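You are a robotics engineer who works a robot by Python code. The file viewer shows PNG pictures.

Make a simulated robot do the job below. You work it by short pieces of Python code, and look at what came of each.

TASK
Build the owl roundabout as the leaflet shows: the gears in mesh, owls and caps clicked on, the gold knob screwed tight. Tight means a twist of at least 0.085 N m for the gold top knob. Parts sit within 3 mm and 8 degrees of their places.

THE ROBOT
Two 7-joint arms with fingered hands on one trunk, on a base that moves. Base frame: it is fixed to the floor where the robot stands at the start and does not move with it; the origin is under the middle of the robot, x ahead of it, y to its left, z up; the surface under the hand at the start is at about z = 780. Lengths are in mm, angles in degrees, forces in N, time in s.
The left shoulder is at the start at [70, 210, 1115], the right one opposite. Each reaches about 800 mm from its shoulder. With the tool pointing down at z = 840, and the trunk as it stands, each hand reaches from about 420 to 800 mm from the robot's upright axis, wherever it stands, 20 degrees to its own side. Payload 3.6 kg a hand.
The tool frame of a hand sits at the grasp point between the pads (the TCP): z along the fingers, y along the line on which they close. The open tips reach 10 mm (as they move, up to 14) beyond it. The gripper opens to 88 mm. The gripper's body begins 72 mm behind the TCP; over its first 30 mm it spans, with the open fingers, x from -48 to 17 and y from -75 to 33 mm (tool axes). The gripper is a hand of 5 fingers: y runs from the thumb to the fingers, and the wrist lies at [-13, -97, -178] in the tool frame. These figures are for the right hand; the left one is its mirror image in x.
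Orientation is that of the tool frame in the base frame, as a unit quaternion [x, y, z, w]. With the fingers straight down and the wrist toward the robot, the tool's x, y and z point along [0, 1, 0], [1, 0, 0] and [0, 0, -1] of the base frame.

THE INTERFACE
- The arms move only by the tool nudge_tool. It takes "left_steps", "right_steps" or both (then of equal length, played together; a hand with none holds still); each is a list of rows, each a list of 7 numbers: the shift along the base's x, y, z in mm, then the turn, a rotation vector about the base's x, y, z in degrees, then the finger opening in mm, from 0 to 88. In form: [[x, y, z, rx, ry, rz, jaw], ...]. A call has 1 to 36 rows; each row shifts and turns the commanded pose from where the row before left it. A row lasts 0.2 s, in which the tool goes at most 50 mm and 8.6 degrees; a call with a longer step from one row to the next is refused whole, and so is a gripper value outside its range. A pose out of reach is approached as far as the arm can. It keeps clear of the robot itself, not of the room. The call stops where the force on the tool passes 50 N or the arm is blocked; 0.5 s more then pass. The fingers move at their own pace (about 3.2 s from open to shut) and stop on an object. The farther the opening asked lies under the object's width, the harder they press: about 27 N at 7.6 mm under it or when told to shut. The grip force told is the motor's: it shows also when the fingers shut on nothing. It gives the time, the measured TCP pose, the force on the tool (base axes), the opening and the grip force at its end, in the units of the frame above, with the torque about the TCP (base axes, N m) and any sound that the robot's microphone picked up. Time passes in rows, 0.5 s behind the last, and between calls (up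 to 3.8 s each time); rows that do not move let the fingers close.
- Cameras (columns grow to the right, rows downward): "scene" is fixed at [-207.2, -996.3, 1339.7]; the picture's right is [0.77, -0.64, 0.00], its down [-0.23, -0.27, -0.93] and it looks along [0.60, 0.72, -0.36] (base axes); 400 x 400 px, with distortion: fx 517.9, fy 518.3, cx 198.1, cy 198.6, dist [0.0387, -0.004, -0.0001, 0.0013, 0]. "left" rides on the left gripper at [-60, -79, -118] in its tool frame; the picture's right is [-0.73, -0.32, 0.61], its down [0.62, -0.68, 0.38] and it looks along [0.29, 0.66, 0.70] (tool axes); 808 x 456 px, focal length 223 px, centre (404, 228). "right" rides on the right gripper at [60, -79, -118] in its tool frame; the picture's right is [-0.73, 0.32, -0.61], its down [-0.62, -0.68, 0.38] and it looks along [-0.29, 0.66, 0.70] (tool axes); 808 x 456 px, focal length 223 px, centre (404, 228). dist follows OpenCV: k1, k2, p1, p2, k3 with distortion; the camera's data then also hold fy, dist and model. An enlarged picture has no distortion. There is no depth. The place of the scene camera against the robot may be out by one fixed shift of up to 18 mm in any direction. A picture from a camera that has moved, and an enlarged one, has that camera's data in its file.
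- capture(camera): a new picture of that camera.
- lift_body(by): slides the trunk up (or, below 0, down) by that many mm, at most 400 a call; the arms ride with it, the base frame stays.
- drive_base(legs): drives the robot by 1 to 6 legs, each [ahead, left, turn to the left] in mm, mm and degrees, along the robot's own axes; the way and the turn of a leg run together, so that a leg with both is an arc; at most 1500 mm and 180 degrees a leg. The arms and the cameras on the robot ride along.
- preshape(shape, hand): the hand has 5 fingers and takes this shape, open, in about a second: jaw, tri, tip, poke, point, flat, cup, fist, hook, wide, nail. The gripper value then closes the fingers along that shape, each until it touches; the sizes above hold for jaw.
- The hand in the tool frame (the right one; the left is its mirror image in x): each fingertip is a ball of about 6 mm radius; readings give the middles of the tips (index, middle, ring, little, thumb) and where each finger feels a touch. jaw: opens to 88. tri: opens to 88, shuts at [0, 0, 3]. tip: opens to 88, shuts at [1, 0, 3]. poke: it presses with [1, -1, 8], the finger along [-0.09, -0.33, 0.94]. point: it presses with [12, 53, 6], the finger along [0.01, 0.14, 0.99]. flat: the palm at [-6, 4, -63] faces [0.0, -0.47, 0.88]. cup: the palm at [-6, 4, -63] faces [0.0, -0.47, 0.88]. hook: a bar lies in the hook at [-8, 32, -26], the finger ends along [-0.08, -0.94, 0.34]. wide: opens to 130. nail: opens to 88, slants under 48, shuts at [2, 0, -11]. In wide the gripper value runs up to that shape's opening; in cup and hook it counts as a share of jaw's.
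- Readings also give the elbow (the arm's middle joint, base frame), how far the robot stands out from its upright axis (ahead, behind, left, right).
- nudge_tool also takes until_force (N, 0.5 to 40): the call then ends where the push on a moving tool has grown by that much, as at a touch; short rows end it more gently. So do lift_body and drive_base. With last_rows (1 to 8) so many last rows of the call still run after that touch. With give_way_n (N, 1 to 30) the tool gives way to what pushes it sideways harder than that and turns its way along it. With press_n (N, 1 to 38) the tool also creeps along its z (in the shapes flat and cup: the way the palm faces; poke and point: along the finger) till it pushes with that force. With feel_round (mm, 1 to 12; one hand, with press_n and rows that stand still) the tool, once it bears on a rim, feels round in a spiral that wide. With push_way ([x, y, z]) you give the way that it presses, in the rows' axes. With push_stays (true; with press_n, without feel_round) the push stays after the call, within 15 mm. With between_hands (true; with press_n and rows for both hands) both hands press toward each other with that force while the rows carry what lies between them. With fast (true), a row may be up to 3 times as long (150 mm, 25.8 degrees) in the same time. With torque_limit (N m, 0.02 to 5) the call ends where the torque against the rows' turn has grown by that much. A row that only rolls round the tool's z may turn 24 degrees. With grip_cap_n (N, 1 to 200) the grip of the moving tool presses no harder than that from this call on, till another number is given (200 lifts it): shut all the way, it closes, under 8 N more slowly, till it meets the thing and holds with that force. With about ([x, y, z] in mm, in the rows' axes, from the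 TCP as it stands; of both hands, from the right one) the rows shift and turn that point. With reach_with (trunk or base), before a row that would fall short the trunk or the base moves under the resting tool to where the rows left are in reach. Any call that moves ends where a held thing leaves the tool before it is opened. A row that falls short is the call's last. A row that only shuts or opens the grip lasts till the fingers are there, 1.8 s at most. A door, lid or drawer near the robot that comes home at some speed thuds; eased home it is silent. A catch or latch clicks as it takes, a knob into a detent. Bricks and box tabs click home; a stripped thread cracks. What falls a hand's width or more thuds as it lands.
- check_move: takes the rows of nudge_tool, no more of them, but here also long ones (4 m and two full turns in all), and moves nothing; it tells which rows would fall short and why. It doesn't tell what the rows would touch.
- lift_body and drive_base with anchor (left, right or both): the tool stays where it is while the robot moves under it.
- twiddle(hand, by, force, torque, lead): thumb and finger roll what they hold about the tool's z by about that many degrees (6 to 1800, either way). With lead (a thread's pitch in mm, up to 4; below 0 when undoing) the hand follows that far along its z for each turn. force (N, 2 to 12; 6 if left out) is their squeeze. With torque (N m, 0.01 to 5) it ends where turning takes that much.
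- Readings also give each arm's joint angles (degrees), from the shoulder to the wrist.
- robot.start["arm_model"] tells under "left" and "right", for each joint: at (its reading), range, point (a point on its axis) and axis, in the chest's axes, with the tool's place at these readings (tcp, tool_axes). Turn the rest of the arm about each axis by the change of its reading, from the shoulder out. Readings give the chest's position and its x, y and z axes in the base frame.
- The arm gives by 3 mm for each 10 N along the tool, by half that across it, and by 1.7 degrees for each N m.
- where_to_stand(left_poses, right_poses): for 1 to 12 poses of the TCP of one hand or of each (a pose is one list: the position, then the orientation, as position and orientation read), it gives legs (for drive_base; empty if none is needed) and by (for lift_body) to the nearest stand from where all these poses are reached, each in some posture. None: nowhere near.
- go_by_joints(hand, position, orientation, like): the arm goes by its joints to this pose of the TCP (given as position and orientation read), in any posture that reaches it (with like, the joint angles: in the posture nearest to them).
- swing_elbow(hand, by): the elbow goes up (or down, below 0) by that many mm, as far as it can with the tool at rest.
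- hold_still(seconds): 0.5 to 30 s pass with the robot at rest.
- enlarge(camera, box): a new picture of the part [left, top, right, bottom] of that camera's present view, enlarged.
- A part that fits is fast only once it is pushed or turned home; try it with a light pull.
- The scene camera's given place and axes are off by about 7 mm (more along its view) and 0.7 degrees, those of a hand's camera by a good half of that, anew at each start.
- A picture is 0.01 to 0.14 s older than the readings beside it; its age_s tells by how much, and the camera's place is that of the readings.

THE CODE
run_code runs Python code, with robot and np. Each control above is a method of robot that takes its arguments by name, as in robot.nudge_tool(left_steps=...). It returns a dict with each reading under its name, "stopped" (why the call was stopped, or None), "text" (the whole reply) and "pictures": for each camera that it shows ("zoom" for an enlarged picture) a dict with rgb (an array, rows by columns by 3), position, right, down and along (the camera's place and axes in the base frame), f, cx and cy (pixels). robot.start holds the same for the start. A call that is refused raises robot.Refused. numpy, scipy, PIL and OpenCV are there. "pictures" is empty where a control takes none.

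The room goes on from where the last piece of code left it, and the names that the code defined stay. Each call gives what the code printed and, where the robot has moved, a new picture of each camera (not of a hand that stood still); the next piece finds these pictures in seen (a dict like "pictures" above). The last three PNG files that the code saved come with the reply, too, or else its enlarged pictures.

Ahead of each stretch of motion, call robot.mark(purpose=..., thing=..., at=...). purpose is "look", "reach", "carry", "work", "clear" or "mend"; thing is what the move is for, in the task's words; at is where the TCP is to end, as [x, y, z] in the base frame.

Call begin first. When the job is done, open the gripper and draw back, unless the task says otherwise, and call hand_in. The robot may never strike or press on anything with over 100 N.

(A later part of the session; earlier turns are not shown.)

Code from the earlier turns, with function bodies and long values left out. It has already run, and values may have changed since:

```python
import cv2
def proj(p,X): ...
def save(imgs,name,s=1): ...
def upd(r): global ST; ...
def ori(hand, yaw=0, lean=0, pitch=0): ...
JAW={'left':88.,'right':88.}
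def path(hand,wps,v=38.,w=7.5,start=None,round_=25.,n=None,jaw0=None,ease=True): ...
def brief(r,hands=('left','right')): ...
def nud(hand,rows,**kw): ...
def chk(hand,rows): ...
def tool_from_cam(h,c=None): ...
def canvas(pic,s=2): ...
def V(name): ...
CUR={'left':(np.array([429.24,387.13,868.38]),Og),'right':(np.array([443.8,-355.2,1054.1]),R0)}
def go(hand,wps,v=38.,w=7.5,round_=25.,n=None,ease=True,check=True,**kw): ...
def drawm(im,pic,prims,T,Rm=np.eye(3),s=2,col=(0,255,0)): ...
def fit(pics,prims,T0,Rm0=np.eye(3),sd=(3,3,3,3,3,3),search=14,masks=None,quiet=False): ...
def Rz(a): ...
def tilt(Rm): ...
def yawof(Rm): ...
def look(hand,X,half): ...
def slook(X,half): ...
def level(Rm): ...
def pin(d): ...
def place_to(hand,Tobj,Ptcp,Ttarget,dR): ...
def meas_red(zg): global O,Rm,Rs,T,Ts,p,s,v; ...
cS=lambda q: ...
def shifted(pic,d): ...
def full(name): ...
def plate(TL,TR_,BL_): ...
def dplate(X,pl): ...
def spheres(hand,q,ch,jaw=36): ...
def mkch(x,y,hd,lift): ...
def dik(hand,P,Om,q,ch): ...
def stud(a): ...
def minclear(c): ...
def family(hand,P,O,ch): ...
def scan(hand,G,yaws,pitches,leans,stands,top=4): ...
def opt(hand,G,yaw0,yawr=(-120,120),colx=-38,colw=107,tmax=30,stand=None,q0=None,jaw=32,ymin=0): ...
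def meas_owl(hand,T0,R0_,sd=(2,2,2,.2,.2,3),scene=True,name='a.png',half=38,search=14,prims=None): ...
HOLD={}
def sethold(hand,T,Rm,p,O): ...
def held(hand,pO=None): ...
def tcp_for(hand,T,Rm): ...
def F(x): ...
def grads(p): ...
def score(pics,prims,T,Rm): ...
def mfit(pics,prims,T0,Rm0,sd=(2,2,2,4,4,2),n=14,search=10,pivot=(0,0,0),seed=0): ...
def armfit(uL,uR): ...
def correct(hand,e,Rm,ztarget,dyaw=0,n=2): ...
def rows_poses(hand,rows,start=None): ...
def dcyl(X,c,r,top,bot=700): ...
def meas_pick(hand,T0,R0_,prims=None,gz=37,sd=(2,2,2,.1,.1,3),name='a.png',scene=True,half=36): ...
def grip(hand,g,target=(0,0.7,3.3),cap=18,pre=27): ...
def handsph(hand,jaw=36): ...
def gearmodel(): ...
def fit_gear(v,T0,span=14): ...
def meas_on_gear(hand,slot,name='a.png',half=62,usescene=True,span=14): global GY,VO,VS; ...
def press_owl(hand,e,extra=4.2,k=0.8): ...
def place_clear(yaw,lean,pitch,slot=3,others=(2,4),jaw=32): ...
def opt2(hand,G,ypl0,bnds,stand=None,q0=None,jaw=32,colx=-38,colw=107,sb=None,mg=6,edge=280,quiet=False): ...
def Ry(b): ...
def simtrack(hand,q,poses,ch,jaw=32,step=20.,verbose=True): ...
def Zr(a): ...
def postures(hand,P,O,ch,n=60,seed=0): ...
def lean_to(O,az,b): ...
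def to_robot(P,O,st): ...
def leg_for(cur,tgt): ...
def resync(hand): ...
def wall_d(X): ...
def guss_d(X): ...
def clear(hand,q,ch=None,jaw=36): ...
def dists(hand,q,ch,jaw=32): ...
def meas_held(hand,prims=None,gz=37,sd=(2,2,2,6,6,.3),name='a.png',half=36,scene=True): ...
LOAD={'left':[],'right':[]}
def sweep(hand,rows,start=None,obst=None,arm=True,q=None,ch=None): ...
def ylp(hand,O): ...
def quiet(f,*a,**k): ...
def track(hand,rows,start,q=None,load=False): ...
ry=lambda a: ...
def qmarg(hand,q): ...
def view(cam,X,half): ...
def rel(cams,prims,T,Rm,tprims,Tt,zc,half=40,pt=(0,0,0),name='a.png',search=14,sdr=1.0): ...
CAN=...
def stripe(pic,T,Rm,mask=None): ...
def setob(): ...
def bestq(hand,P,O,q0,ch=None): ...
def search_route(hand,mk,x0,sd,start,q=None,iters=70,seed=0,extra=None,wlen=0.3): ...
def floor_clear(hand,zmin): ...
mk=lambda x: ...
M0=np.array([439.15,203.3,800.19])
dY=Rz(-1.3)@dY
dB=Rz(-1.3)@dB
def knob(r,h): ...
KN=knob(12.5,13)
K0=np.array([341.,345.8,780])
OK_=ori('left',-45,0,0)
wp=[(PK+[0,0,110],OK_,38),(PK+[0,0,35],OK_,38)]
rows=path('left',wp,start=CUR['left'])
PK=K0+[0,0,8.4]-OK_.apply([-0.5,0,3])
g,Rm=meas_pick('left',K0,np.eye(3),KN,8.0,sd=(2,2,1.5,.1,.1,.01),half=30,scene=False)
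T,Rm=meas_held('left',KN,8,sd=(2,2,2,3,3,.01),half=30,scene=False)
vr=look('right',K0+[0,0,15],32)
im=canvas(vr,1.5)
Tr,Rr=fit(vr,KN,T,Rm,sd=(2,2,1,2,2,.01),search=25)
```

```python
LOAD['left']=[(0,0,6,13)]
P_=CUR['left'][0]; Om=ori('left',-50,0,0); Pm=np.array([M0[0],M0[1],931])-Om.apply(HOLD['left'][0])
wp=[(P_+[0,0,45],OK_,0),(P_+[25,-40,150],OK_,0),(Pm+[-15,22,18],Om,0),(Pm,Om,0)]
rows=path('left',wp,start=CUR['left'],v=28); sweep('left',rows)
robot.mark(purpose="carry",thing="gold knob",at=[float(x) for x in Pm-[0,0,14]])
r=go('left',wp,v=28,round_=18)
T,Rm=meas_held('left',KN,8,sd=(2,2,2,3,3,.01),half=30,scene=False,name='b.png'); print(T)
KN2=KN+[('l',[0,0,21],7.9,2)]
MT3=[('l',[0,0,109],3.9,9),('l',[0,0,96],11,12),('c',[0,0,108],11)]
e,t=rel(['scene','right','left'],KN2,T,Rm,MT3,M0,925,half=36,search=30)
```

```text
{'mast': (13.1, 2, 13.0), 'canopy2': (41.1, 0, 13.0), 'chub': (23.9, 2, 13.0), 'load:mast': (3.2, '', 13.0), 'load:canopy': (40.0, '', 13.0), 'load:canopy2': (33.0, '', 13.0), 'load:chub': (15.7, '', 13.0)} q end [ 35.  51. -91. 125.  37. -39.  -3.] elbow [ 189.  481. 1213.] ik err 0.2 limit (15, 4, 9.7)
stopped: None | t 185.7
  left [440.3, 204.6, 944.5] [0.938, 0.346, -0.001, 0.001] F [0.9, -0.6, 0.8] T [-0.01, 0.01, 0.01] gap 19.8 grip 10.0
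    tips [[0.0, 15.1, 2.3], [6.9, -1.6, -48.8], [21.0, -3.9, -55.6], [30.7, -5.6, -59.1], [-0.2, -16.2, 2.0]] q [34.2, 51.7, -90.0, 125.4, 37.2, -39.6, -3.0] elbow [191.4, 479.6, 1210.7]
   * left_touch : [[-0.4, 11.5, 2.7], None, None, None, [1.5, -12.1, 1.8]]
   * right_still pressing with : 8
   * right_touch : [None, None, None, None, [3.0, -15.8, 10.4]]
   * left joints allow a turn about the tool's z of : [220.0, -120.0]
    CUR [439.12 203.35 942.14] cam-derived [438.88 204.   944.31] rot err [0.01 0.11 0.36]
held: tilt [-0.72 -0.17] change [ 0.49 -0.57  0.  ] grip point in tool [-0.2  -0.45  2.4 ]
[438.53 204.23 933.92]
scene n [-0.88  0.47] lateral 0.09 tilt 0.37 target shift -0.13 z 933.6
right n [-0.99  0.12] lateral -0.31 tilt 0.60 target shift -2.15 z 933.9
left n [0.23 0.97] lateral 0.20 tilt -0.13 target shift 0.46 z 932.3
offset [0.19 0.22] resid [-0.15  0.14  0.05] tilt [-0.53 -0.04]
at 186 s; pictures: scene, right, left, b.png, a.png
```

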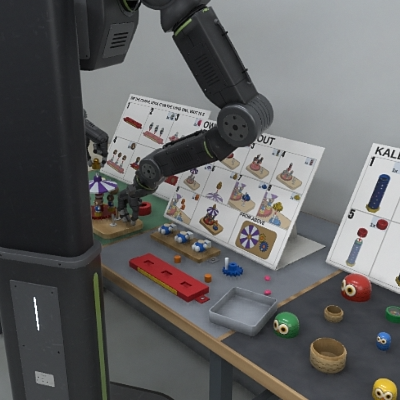

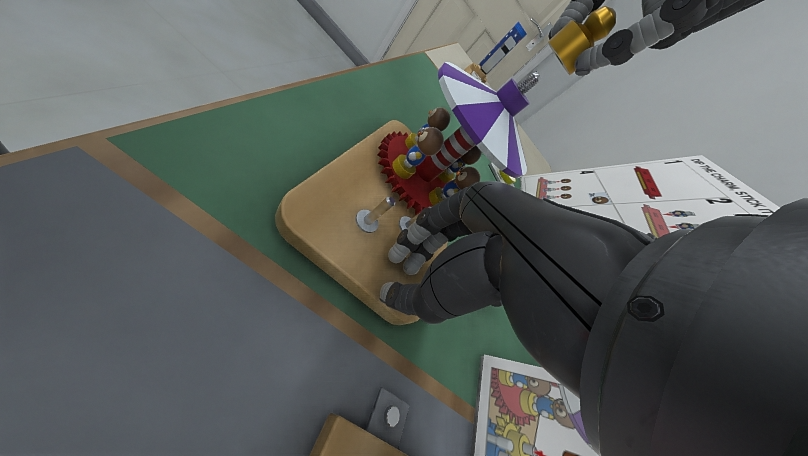

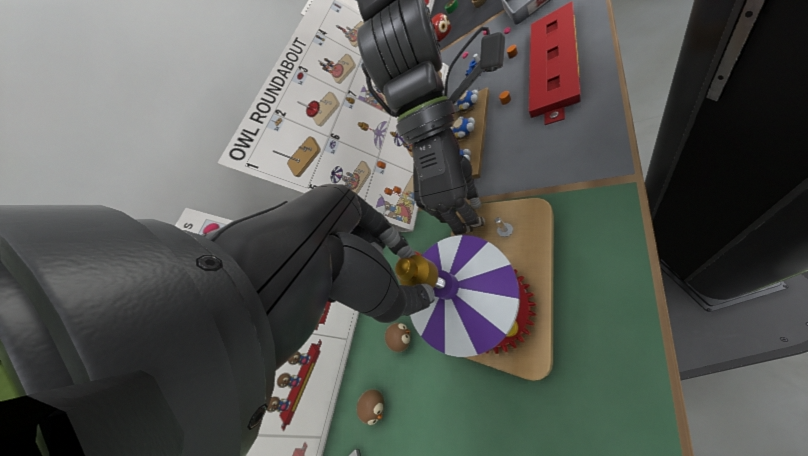

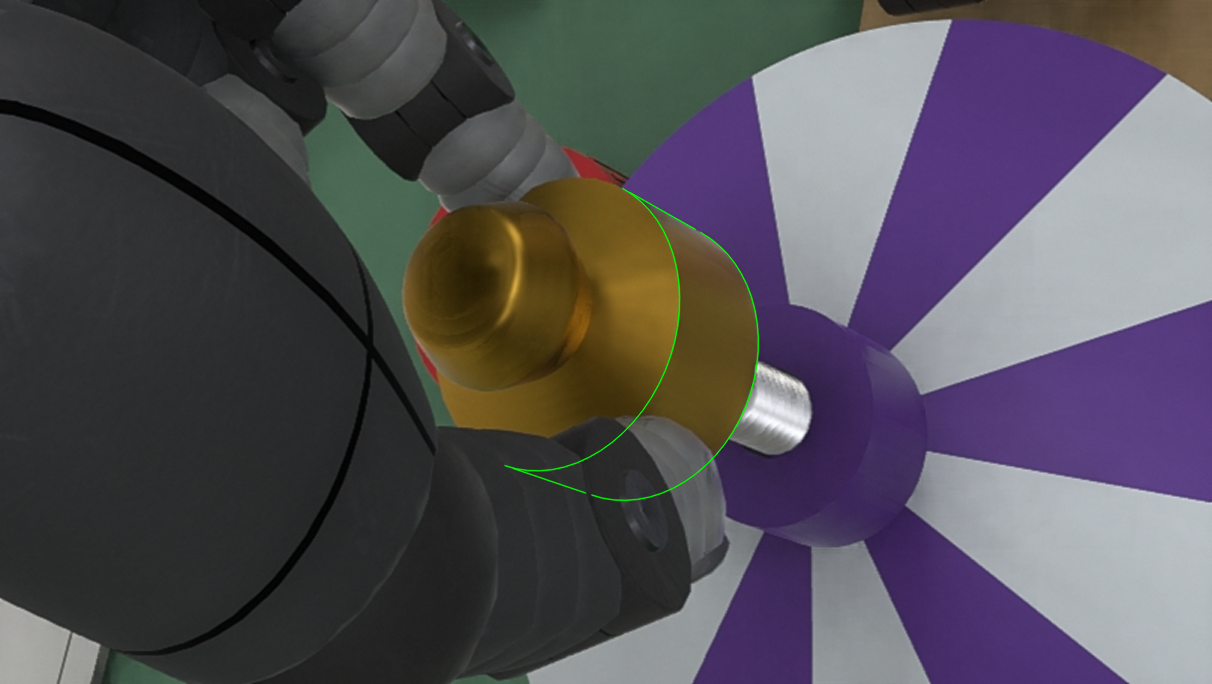

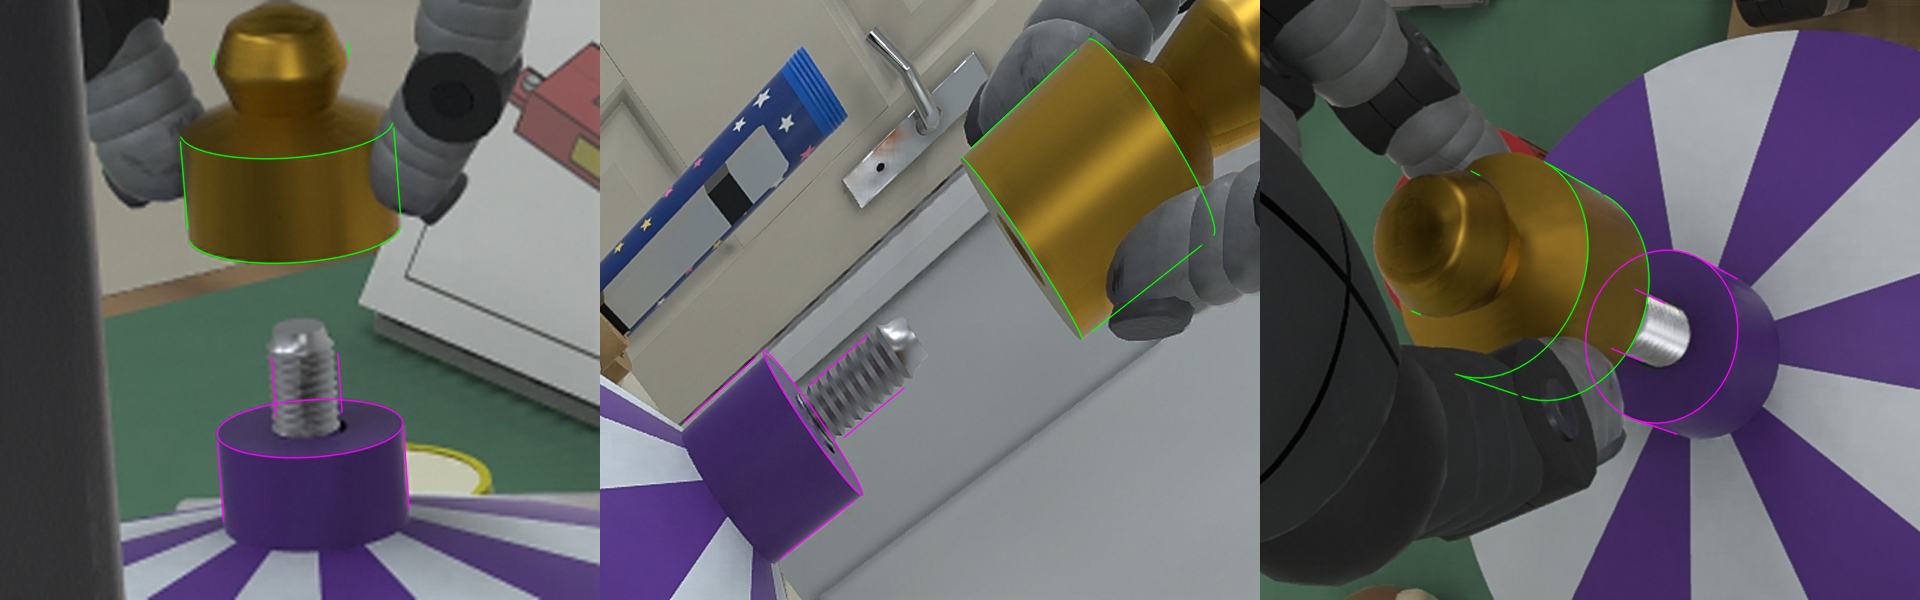

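```python
v=look('right',M0+[2,0,114],12); zs=np.arange(109.5,118,0.02)
d=M0-v['position']; d[2]=0; d/=np.linalg.norm(d)
u=proj(v,M0+[1.8,0,0]-3.6*d+np.c_[0*zs,0*zs,zs]).astype(np.float32); gI=cv2.remap(v['rgb'],u[None,:,0],u[None,:,1],cv2.INTER_LINEAR)[0].mean(1); gI=gI-np.polyval(np.polyfit(zs,gI,2),zs)
ps=np.arange(0.9,2.2,0.01); print('pitch',ps[np.argmax([abs((gI*np.exp(2j*np.pi*zs/p_)).sum()) for p_ in ps])])
rows=[[-0.5,-0.1,-4,0,0,0,0],[0,0,-4,0,0,0,0],[0,0,-3,0,0,0,0]]+[[0,0,-1.5,0,0,0,0]]*10
r=nud('left',rows,until_force=2.5); resync('left'); print(CUR['left'][0])
def knobstate(name='a.png',z0=None):
    T0=np.array([M0[0],M0[1],z0 or KZ]); ims=[]; out=[]
    for cam in ('scene','right'):
        v=view(cam,M0+[0,0,118],28); off=np.array([2.1,0,0])*(cam=='right')
        Tb,Rb=fit(v,MT3[1:],M0+off,np.eye(3),sd=(1,.3,2,.01,.01,.01),search=20,quiet=True); Ta,Ra=fit(v,KN,T0+Tb-M0,np.eye(3),sd=(1,.3,3,2,2,.01),search=25,quiet=True)
        out.append(Ta[2]-Tb[2]-108); print(cam,'gap %.2f'%out[-1],'dxy',(Ta-Tb)[:2],'tilt',tilt(Ra),'hub',Tb-M0)
        s=600/v['rgb'].shape[0]; im=canvas(v,s); drawm(im,v,KN,Ta,Ra,s=s); w=im.shape[1]; ims.append(im[:600,max(0,w//2-400):w//2+400])
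    save(ims,name); return np.mean(out)
KZ=CUR['left'][0][2]-10.5; KZ=908.2+knobstate()
```

```text
pitch 1.2400000000000002
stopped: stopped in row 10 (left hand): the force on the tool changed by as much as was asked; the commanded pose now lies on the row's line, as far along as the tool got | t 188.2
  left [439.8, 205.7, 926.1] [0.938, 0.346, 0.0, 0.001] F [0.7, -0.6, 0.6] T [0.03, 0.02, 0.03] gap 19.3 grip 10.0
    tips [[0.0, 15.1, 2.3], [6.9, -1.6, -48.8], [21.0, -3.9, -55.6], [30.7, -5.6, -59.1], [-0.2, -16.6, 2.3]] q [32.8, 50.6, -90.6, 122.0, 36.3, -37.2, -4.0] elbow [189.6, 475.9, 1204.3]
   * left_touch : [[0.2, 11.5, 3.4], None, None, None, [1.2, -12.6, 2.5]]
   * right_still pressing with : 8
   * right_touch : [None, None, None, None, [2.8, -16.6, 10.4]]
   * left joints allow a turn about the tool's z of : [210.0, -120.0]
   * stopped in row 10 (left hand) : the force on the tool changed by as much as was asked; the commanded pose now lies on the row's line, as far along as the tool got
[439.03 205.08 925.52]
scene gap 6.30 dxy [-0.42  0.01] tilt [-0.44 -0.11] hub [0.24 0.04 0.53]
right gap 6.25 dxy [-0.56  0.43] tilt [-0.34 -0.39] hub [2.64 0.06 1.15]
at 188 s; pictures: scene, left, a.png
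```

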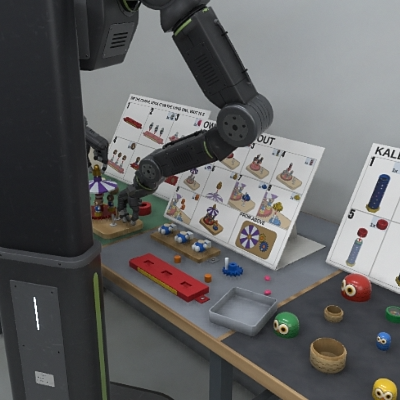

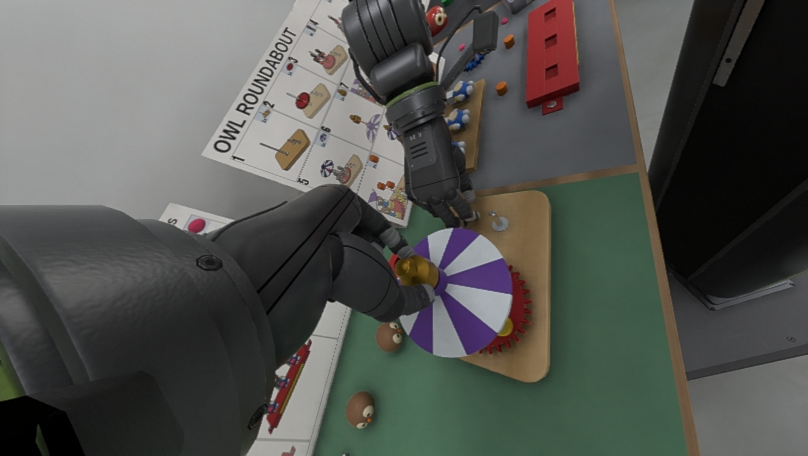

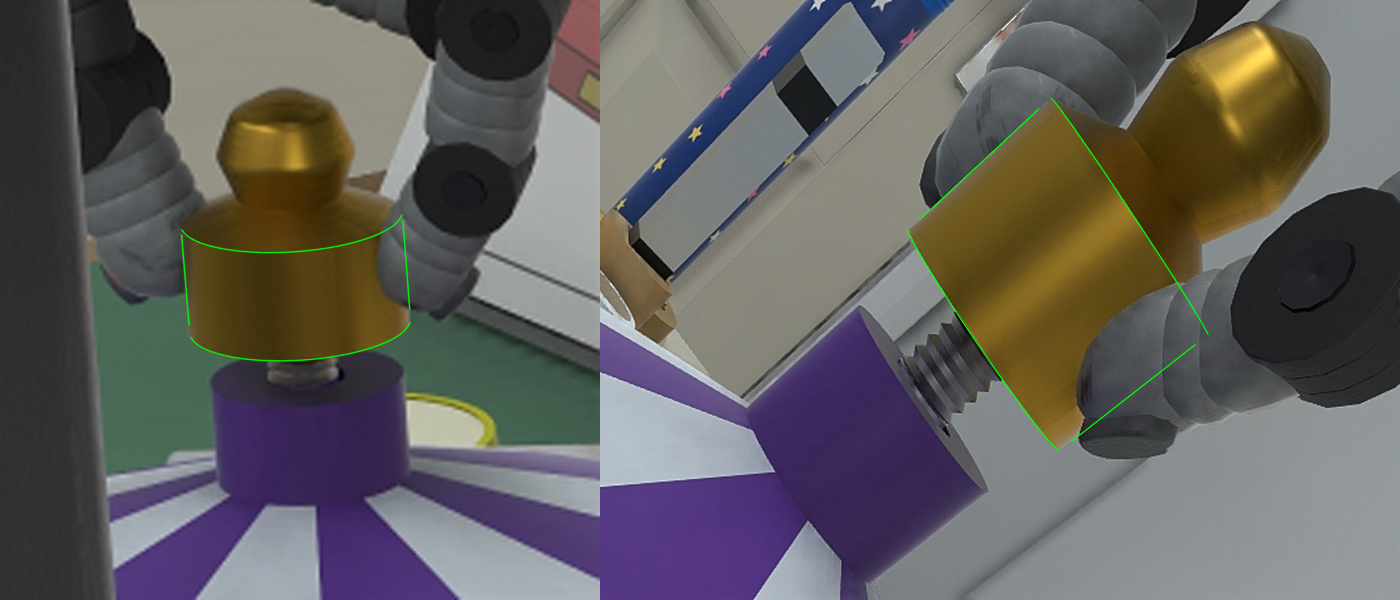

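```python
robot.mark(purpose="work",thing="gold knob",at=[float(x) for x in CUR['left'][0]-[0,0,6]])
r=upd(robot.twiddle(hand='left',by=360,force=6,torque=0.06,lead=1.25)); brief(r); resync('left')
KZ=908.2+knobstate()
```

```text
stopped: None | t 212.5
  left [440.3, 202.9, 924.9] [0.94, 0.341, -0.001, 0.002] F [0.0, 0.7, -0.6] T [-0.01, -0.03, 0.0] gap 26.9 grip 0.1
    tips [[0.5, 19.4, 2.9], [7.1, -1.2, -42.6], [21.4, -5.3, -50.2], [31.3, -6.1, -54.7], [1.4, -20.4, 2.4]] q [33.1, 50.3, -90.9, 121.6, 36.9, -36.9, -4.8] elbow [190.0, 475.5, 1205.0]
  right [465.7, 90.7, 808.4] [-0.046, 0.999, 0.019, 0.001] F [1.0, -0.8, 7.3] T [-0.13, 0.02, 0.02] gap 15.1 grip 0.1
    tips [[6.9, 12.5, 2.8], [-6.2, 13.2, 3.1], [-19.8, -6.0, -47.7], [-31.3, -7.5, -51.5], [-0.2, -14.3, 2.3]] q [0.4, 38.1, -71.8, 101.1, 1.3, -26.6, 16.1] elbow [539.6, -259.7, 1130.7]
   * right_still pressing with : 8
   * right_touch : [None, None, None, None, [2.9, -16.3, 9.8]]
   * fingers rolled : 360.0
   * strokes : 12
scene gap 4.52 dxy [-0.5   0.02] tilt [-0.16 -0.05] hub [0.39 0.03 0.57]
right gap 4.47 dxy [-0.13  0.52] tilt [-0.29 -0.34] hub [ 2.56 -0.08  1.02]
at 213 s; pictures: scene, left, a.png
```

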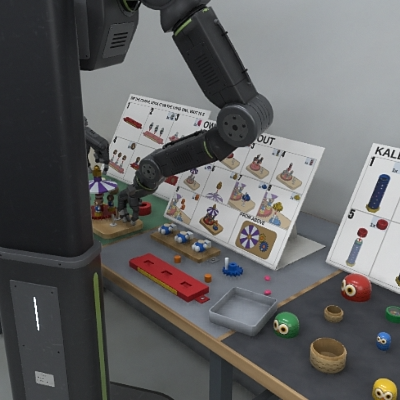

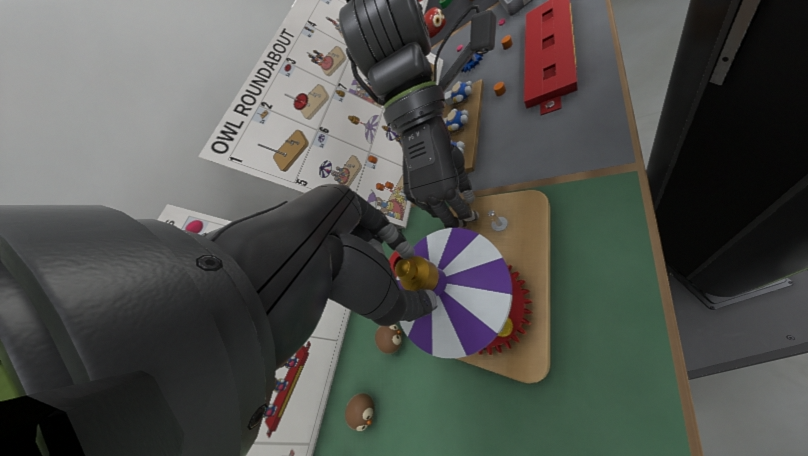

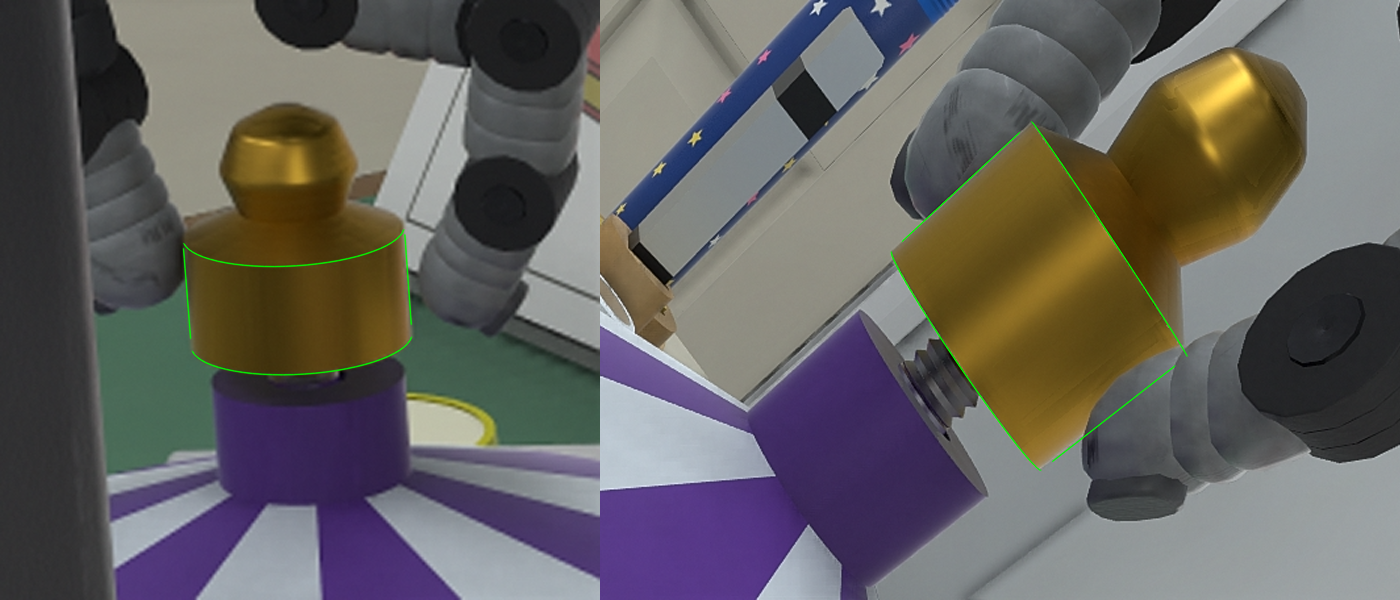

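```python
r=upd(robot.twiddle(hand='left',by=1080,force=8,torque=0.115,lead=2.0)); brief(r); resync('left')
print([l for l in r['text'].split('\n') if not l.startswith(('left','right','chest'))])
KZ=908.2+knobstate(z0=909.5)
```

```text
stopped: None | t 254.7
  left [439.9, 203.6, 919.6] [0.94, 0.341, -0.001, 0.002] F [0.6, -0.6, -0.9] T [0.01, -0.02, 0.0] gap 29.7 grip 0.0
    tips [[-1.4, 19.2, 2.3], [7.1, -1.2, -42.6], [21.3, -5.7, -49.0], [30.6, -5.6, -55.0], [1.6, -20.7, 1.4]] q [32.7, 49.9, -91.1, 120.5, 36.7, -36.2, -5.1] elbow [190.9, 472.5, 1205.4]
  right [465.6, 91.2, 808.7] [-0.046, 0.999, 0.019, 0.001] F [-0.6, -0.3, 9.9] T [-0.15, 0.0, 0.03] gap 13.5 grip 0.1
    tips [[6.9, 12.5, 2.8], [-6.2, 13.2, 3.1], [-19.8, -6.0, -47.7], [-31.3, -7.5, -51.5], [0.6, -13.3, 3.7]] q [0.2, 38.0, -71.6, 101.1, 1.6, -26.5, 15.6] elbow [535.8, -261.7, 1130.5]
   * left_mean force : [-0.42, 0.91, -0.01]
   * right_mean force : [0.16, -0.85, 8.27]
   * right_still pressing with : 8
   * right_touch : [None, None, None, None, [2.8, -15.8, 10.6]]
   * fingers rolled : 1088.0
   * strokes : 20
['clock: 254.7', 'trunk travel left (down, up): [-925.0, 15.0]', 'robot x, y, heading: [264.7, 12.7, 32.9]', 'stands out: [305.0, 267.0, 489.0, 449.0]', 'fingers rolled: 1088.0', 'strokes: 20']
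scene gap -1.86 dxy [-2.64  0.11] tilt [-2.89  1.15] hub [ 3.45 -0.16  0.1 ]
right gap 3.10 dxy [-0.09 -0.12] tilt [-0.05 -0.19] hub [ 1.48 -0.    0.58]
at 255 s; pictures: scene, left, a.png
```

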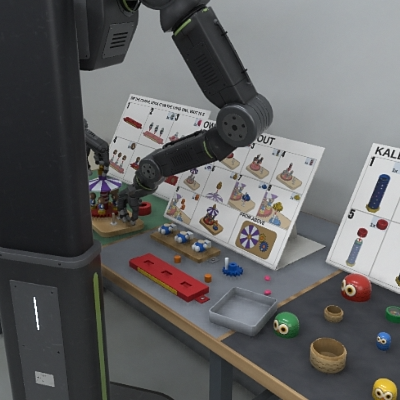

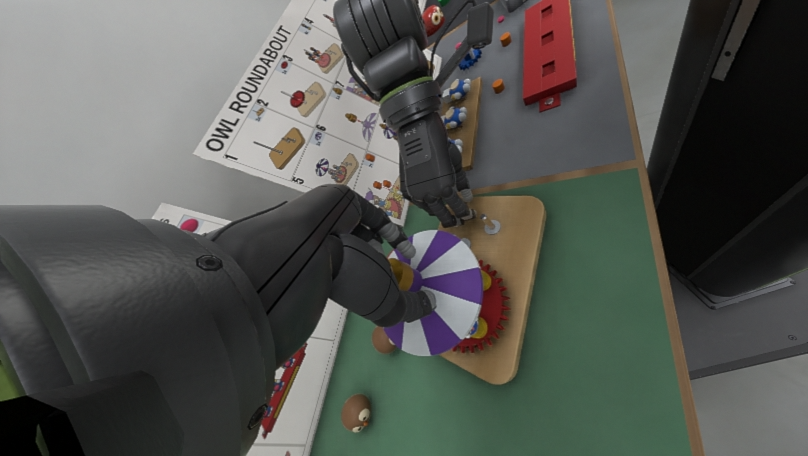

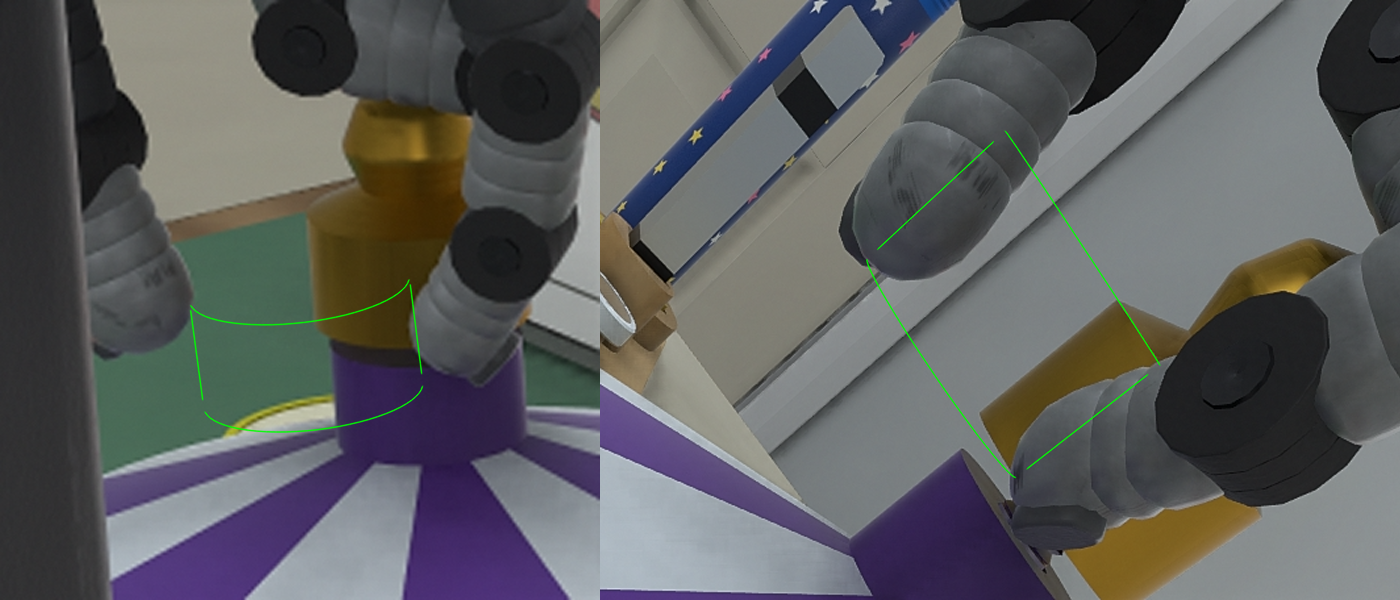

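```python
M0prev=M0.copy(); dYp,dBp=dY.copy(),dB.copy()
piv=np.array([465,75,0.]); 
def basepose(a): 
    return piv+Rz(a)@(M0prev-piv)
BM=pin(dBp)+[(p_[0],np.array(p_[1])+[0,0,76.3],*p_[2:]) for p_ in CAN if p_[2]!=4.4]
Mg=basepose(-8.5)
s_=slook(Mg+[0,-40,60],90); l_=look('left',Mg+[0,-40,50],110); r_=look('right',Mg+[0,-30,50],75)
ims=[]
for p in (s_,l_,r_):
    T1,R1=mfit(p,BM,Mg,Rz(-8.5),sd=(3,3,.7,.01,.01,2),n=6,search=20); print(T1,yawof(R1))
    s=600/p['rgb'].shape[0]; im=canvas(p,s); drawm(im,p,BM,T1,R1,s=s); w=im.shape[1]; ims.append(im[:600,max(0,w//2-350):w//2+350])
save(ims,'a.png')
```

```text
[455.93 204.99 800.32] -7.96
[456.4  207.64 800.29] -7.46
[459.95 210.33 799.29] -7.82
at 255 s; pictures: a.png
```

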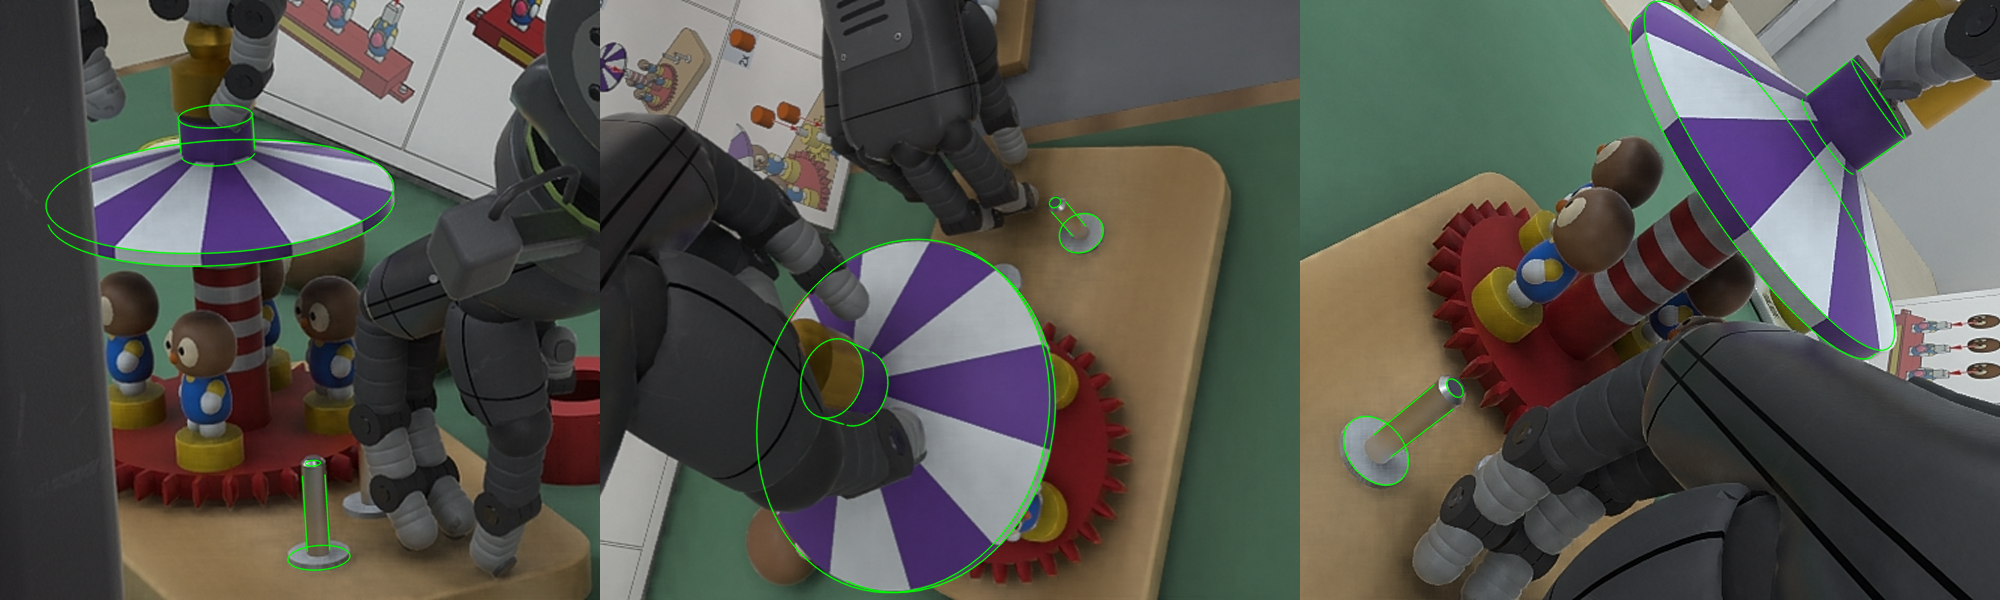

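```python
T1,R1=fit([s_,l_],BM,[457,208,800.2],Rz(-7.8),sd=(3,3,.3,.01,.01,1),search=8); print(T1,yawof(R1)); Mn=np.array([T1[0],T1[1],800.19])
LOAD['left']=[]; JAW['left']=30
OT=ori('left',-38,0,0); ZK=908.2+3.3+7.0+3
P_,O_=CUR['left']
rows=path('left',[(P_+[0,0,22],O_,36),((Mn[0],Mn[1],ZK+36),OT,36)],start=CUR['left'],v=20,round_=8)
chk('left',rows+[[0,0,-36,0,0,0,36]]+[[0,0,0,0,0,-20,0]]*6)
robot.mark(purpose="mend",thing="gold knob",at=[float(Mn[0]),float(Mn[1]),float(ZK)])
r=go('left',[(P_+[0,0,22],O_,36),((Mn[0],Mn[1],ZK+36),OT,36)],v=20,round_=8)
r=upd(robot.preshape(shape='tri',hand='left')); brief(r,('left',)); JAW['left']=88
g,Rm=meas_pick('left',np.array([Mn[0],Mn[1],911.5]),np.eye(3),KN,7.0,sd=(2,2,1.5,.1,.1,.01),half=30,scene=False,name='b.png')
M0=Mn; KZ=908.2+knobstate(z0=911.5)
```

```text
fit: shift [[1.0, 1.0], [1.0, -1.0]] d [-0.28 -0.5  -0.77 -0.    0.    0.26] +- [0.05 0.04 0.05 0.01 0.01 0.05] inl 308 / 680
[456.72 207.5  799.43] -7.54
12 rows: every row is in reach
stopped: None | t 257.3
  left [455.7, 207.5, 958.3] [0.899, 0.439, 0.002, -0.001] F [0.8, 0.0, 0.2] T [0.01, -0.01, 0.03] gap 33.8 grip 0.0
    tips [[0.1, 23.6, 4.5], [7.8, -2.9, -39.1], [20.3, -6.5, -46.7], [30.9, -7.0, -51.9], [-0.1, -23.3, 2.2]] q [28.0, 50.7, -82.6, 128.2, 26.9, -45.4, 11.4] elbow [176.5, 468.1, 1200.0]
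   * right_still pressing with : 8
   * right_touch : [None, None, None, None, [2.7, -16.4, 10.1]]
   * left joints allow a turn about the tool's z of : [240.0, -100.0]
    CUR [456.72 207.5  957.5 ] cam-derived [456.11 207.15 956.56] rot err [ 0.15 -0.15  0.23]
stopped: None | t 258.2
  left [455.6, 207.8, 958.3] [0.899, 0.439, 0.002, -0.001] F [0.6, -0.2, 0.6] T [0.02, -0.02, -0.02] gap 84.5 grip 0.0
    tips [[-6.5, 47.4, 2.6], [6.7, 44.1, 3.8], [20.3, -6.5, -46.7], [30.9, -7.0, -51.9], [-0.1, -49.5, 1.4]] q [28.0, 50.8, -82.6, 128.2, 26.9, -45.4, 11.4] elbow [176.5, 468.1, 1200.0]
   * right_still pressing with : 8
   * right_touch : [None, None, None, None, [2.2, -16.3, 9.9]]
seen at [458.02 208.21 910.36] tilt [-0.03  0.12] yaw 0.0 grip point in tool [ 1.68  1.15 39.19]
scene gap 2.87 dxy [-0.24  0.03] tilt [ 0.03 -0.17] hub [ 0.69 -0.02  0.41]
right gap 2.88 dxy [-0.5   0.09] tilt [-0.05 -0.09] hub [1.6  0.1  1.09]
at 258 s; pictures: scene, left, b.png, a.png
```

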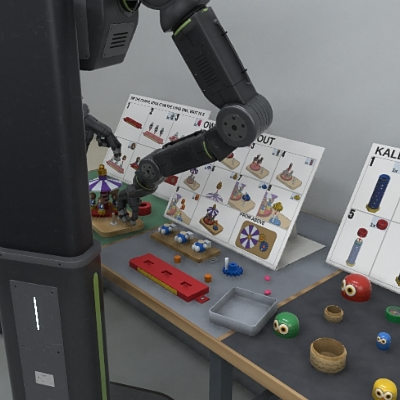

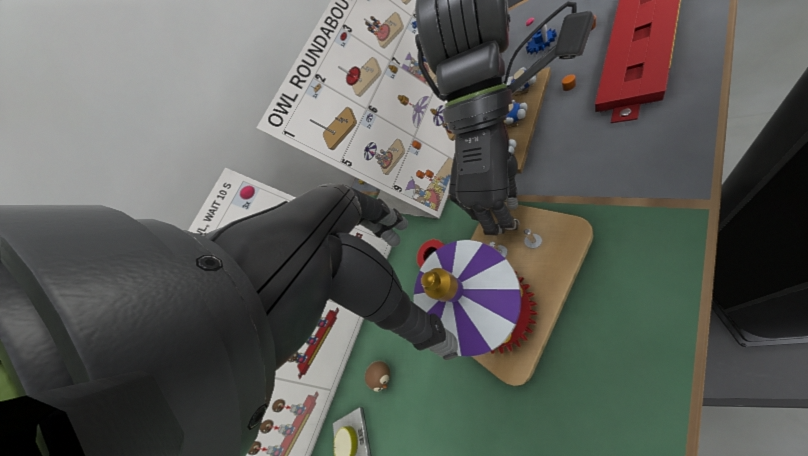

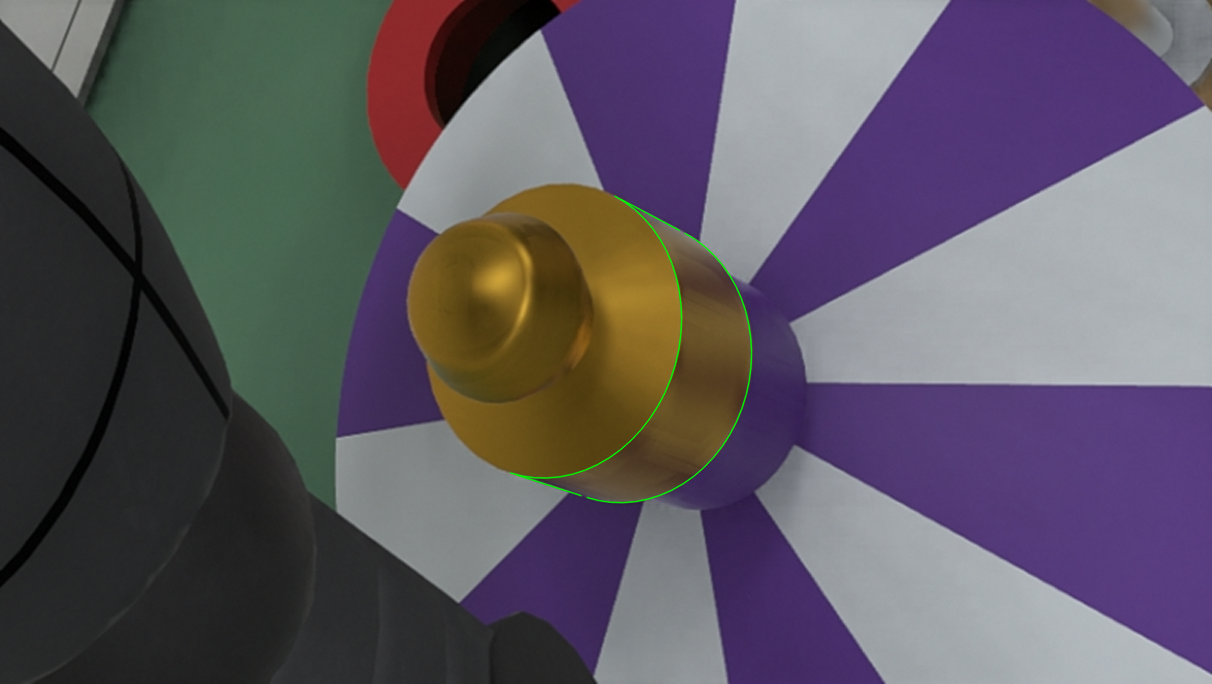

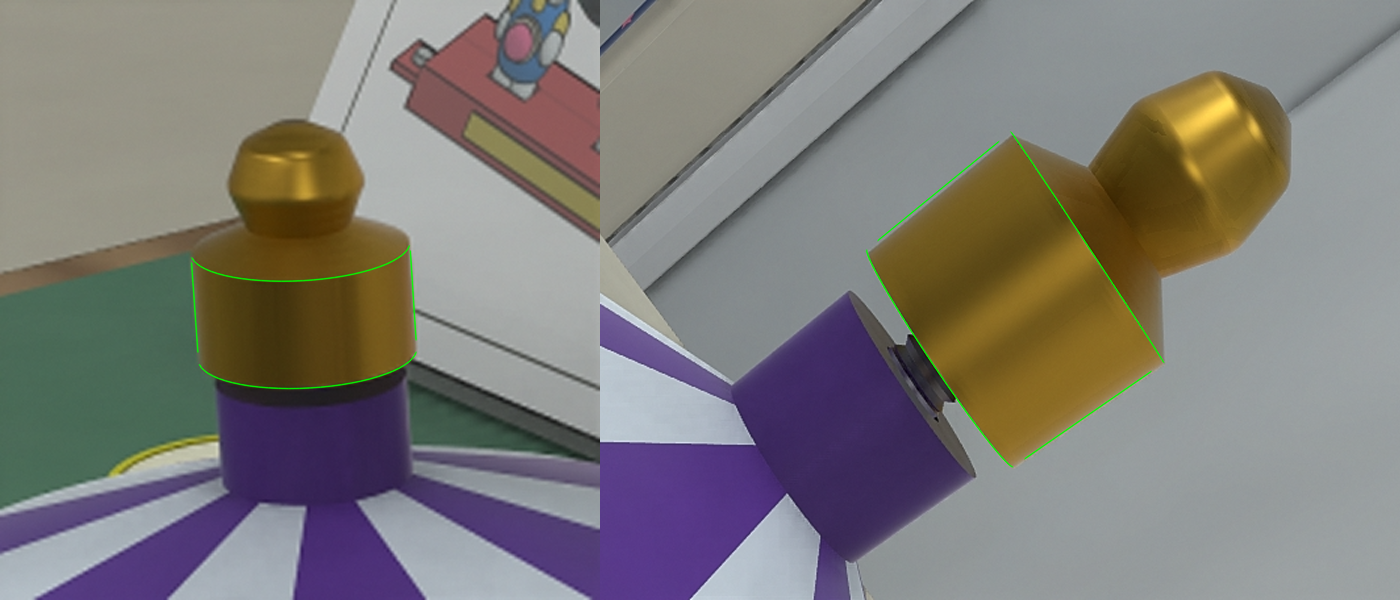

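```python
Pg=np.array([Mn[0],Mn[1],911.5+7.0])-OT.apply([0,0.3,3])
r=go('left',[(Pg,OT,34)],n=9)
g,Rm=meas_pick('left',np.array([Mn[0],Mn[1],911.1]),np.eye(3),KN,7.0,sd=(2,2,1.5,.1,.1,.01),half=30,scene=False,name='b.png')
```

```text
stopped: None | t 260.6
  left [459.2, 208.1, 920.3] [0.899, 0.439, 0.002, -0.001] F [0.1, -0.1, -0.1] T [0.0, -0.01, -0.03] gap 34.0 grip 0.0
    tips [[-6.4, 23.1, 3.6], [7.9, 22.8, 2.8], [20.3, -6.5, -46.7], [30.9, -7.0, -51.9], [0.1, -23.5, 1.8]] q [26.0, 48.2, -83.6, 120.8, 25.4, -40.4, 9.6] elbow [181.1, 459.4, 1190.1]
   * right_still pressing with : 8
   * right_touch : [None, None, None, None, [3.4, -15.6, 10.3]]
   * left joints allow a turn about the tool's z of : [230.0, -110.0]
    CUR [456.48 207.68 921.5 ] cam-derived [459.31 208.31 919.24] rot err [ 0.18 -0.26  0.07]
seen at [457.82 208.69 909.93] tilt [-0.11  0.19] yaw 0.0 grip point in tool [-0.62 -1.44  2.3 ]
at 261 s; pictures: scene, left, b.png
```

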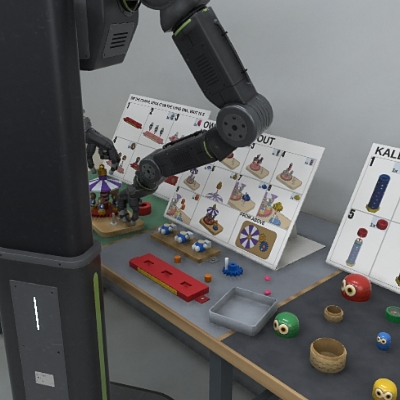

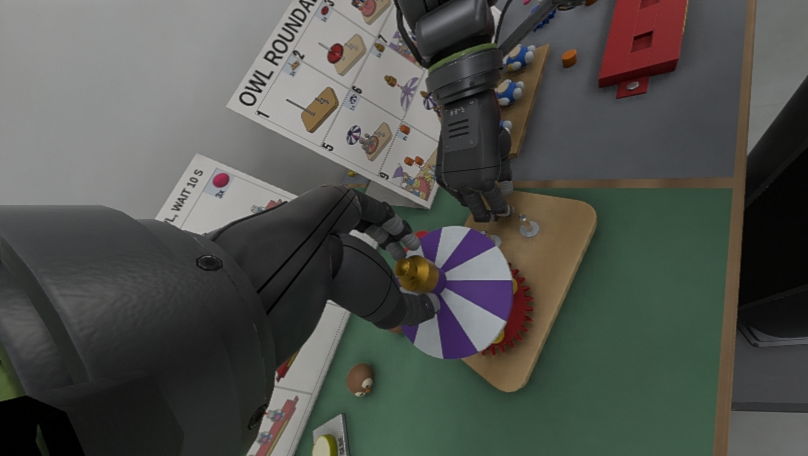

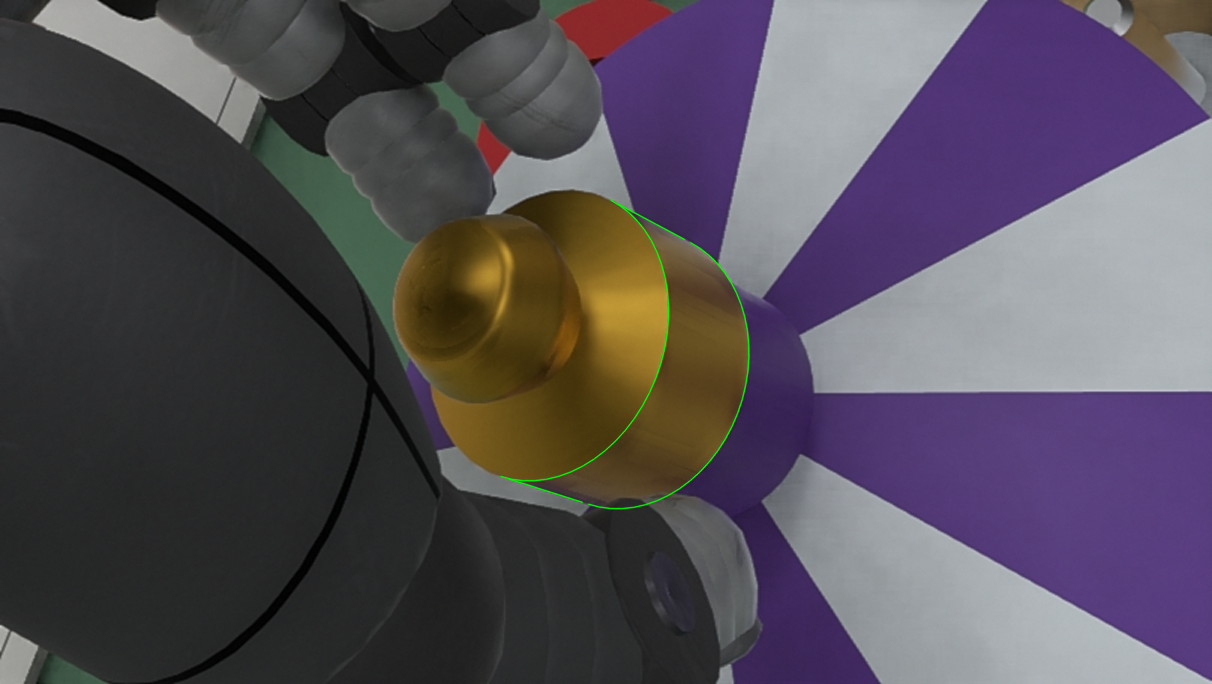

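```python
robot.mark(purpose="work",thing="gold knob",at=[float(x) for x in Pg-[0,0,3]])
r=grip('left',g,target=(0,-0.2,2.6),cap=8,pre=30)
p0,O0=tool_from_cam('left')
r=nud('left',[[0,0,0,0,0,-8,0]]+[[0,0,0,0,0,-15,0]]*6+[[0,0,0,0,0,-8,0]],torque_limit=0.08); resync('left'); print(ylp('left',CUR['left'][1]),CUR['left'][0])
KZ=908.2+knobstate()
```

```text
stopped: None | t 262.7
  left [458.4, 208.6, 921.4] [0.899, 0.439, 0.002, -0.001] F [-0.3, 0.9, -0.3] T [-0.01, -0.01, -0.01] gap 19.3 grip 8.1
    tips [[-7.5, 14.9, 3.0], [6.9, 14.4, 3.1], [20.9, -6.1, -51.9], [30.7, -5.9, -56.3], [-0.2, -16.3, 2.1]] q [25.9, 48.6, -83.6, 121.0, 25.3, -40.3, 9.6] elbow [178.0, 460.4, 1189.8]
   * left_mean force : [0.62, 0.91, 0.03]
   * left_touch : [[-7.3, 10.8, 2.6], [5.6, 9.8, 3.9], None, None, [-0.6, -12.4, 2.2]]
   * right_mean force : [-0.67, 0.08, 7.63]
   * right_still pressing with : 8
   * right_touch : [None, None, None, None, [3.4, -15.8, 9.8]]
   * left joints allow a turn about the tool's z of : [230.0, -110.0]
stopped: None | t 264.9
  left [457.5, 208.0, 921.0] [0.892, -0.452, 0.002, 0.002] F [-0.8, -2.3, 0.6] T [-0.01, 0.01, 0.01] gap 17.4 grip 7.4
    tips [[-7.0, 14.2, 3.7], [6.9, 14.4, 3.1], [20.7, -4.4, -55.4], [31.1, -5.3, -58.5], [-0.2, -16.3, 2.1]] q [61.7, 22.7, -111.1, 95.9, 97.3, -69.6, -107.3] elbow [369.8, 443.5, 1241.9]
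   * left_touch : [[-6.4, 12.6, 3.8], [6.2, 10.6, 3.2], None, None, [-1.4, -11.3, 1.5]]
   * right_still pressing with : 8
   * right_touch : [None, None, None, None, [3.2, -15.2, 9.4]]
   * left joints allow a turn about the tool's z of : [120.0, -210.0]
[-143.8   -0.3    0.1] [457.1  208.17 920.89]
scene gap 2.54 dxy [-0.24 -0.01] tilt [ 0.24 -0.07] hub [-0.05  0.02  0.28]
right gap 2.54 dxy [-0.28  0.14] tilt [-0.22 -0.07] hub [0.86 0.11 0.1 ]
at 265 s; pictures: scene, left, a.png
```

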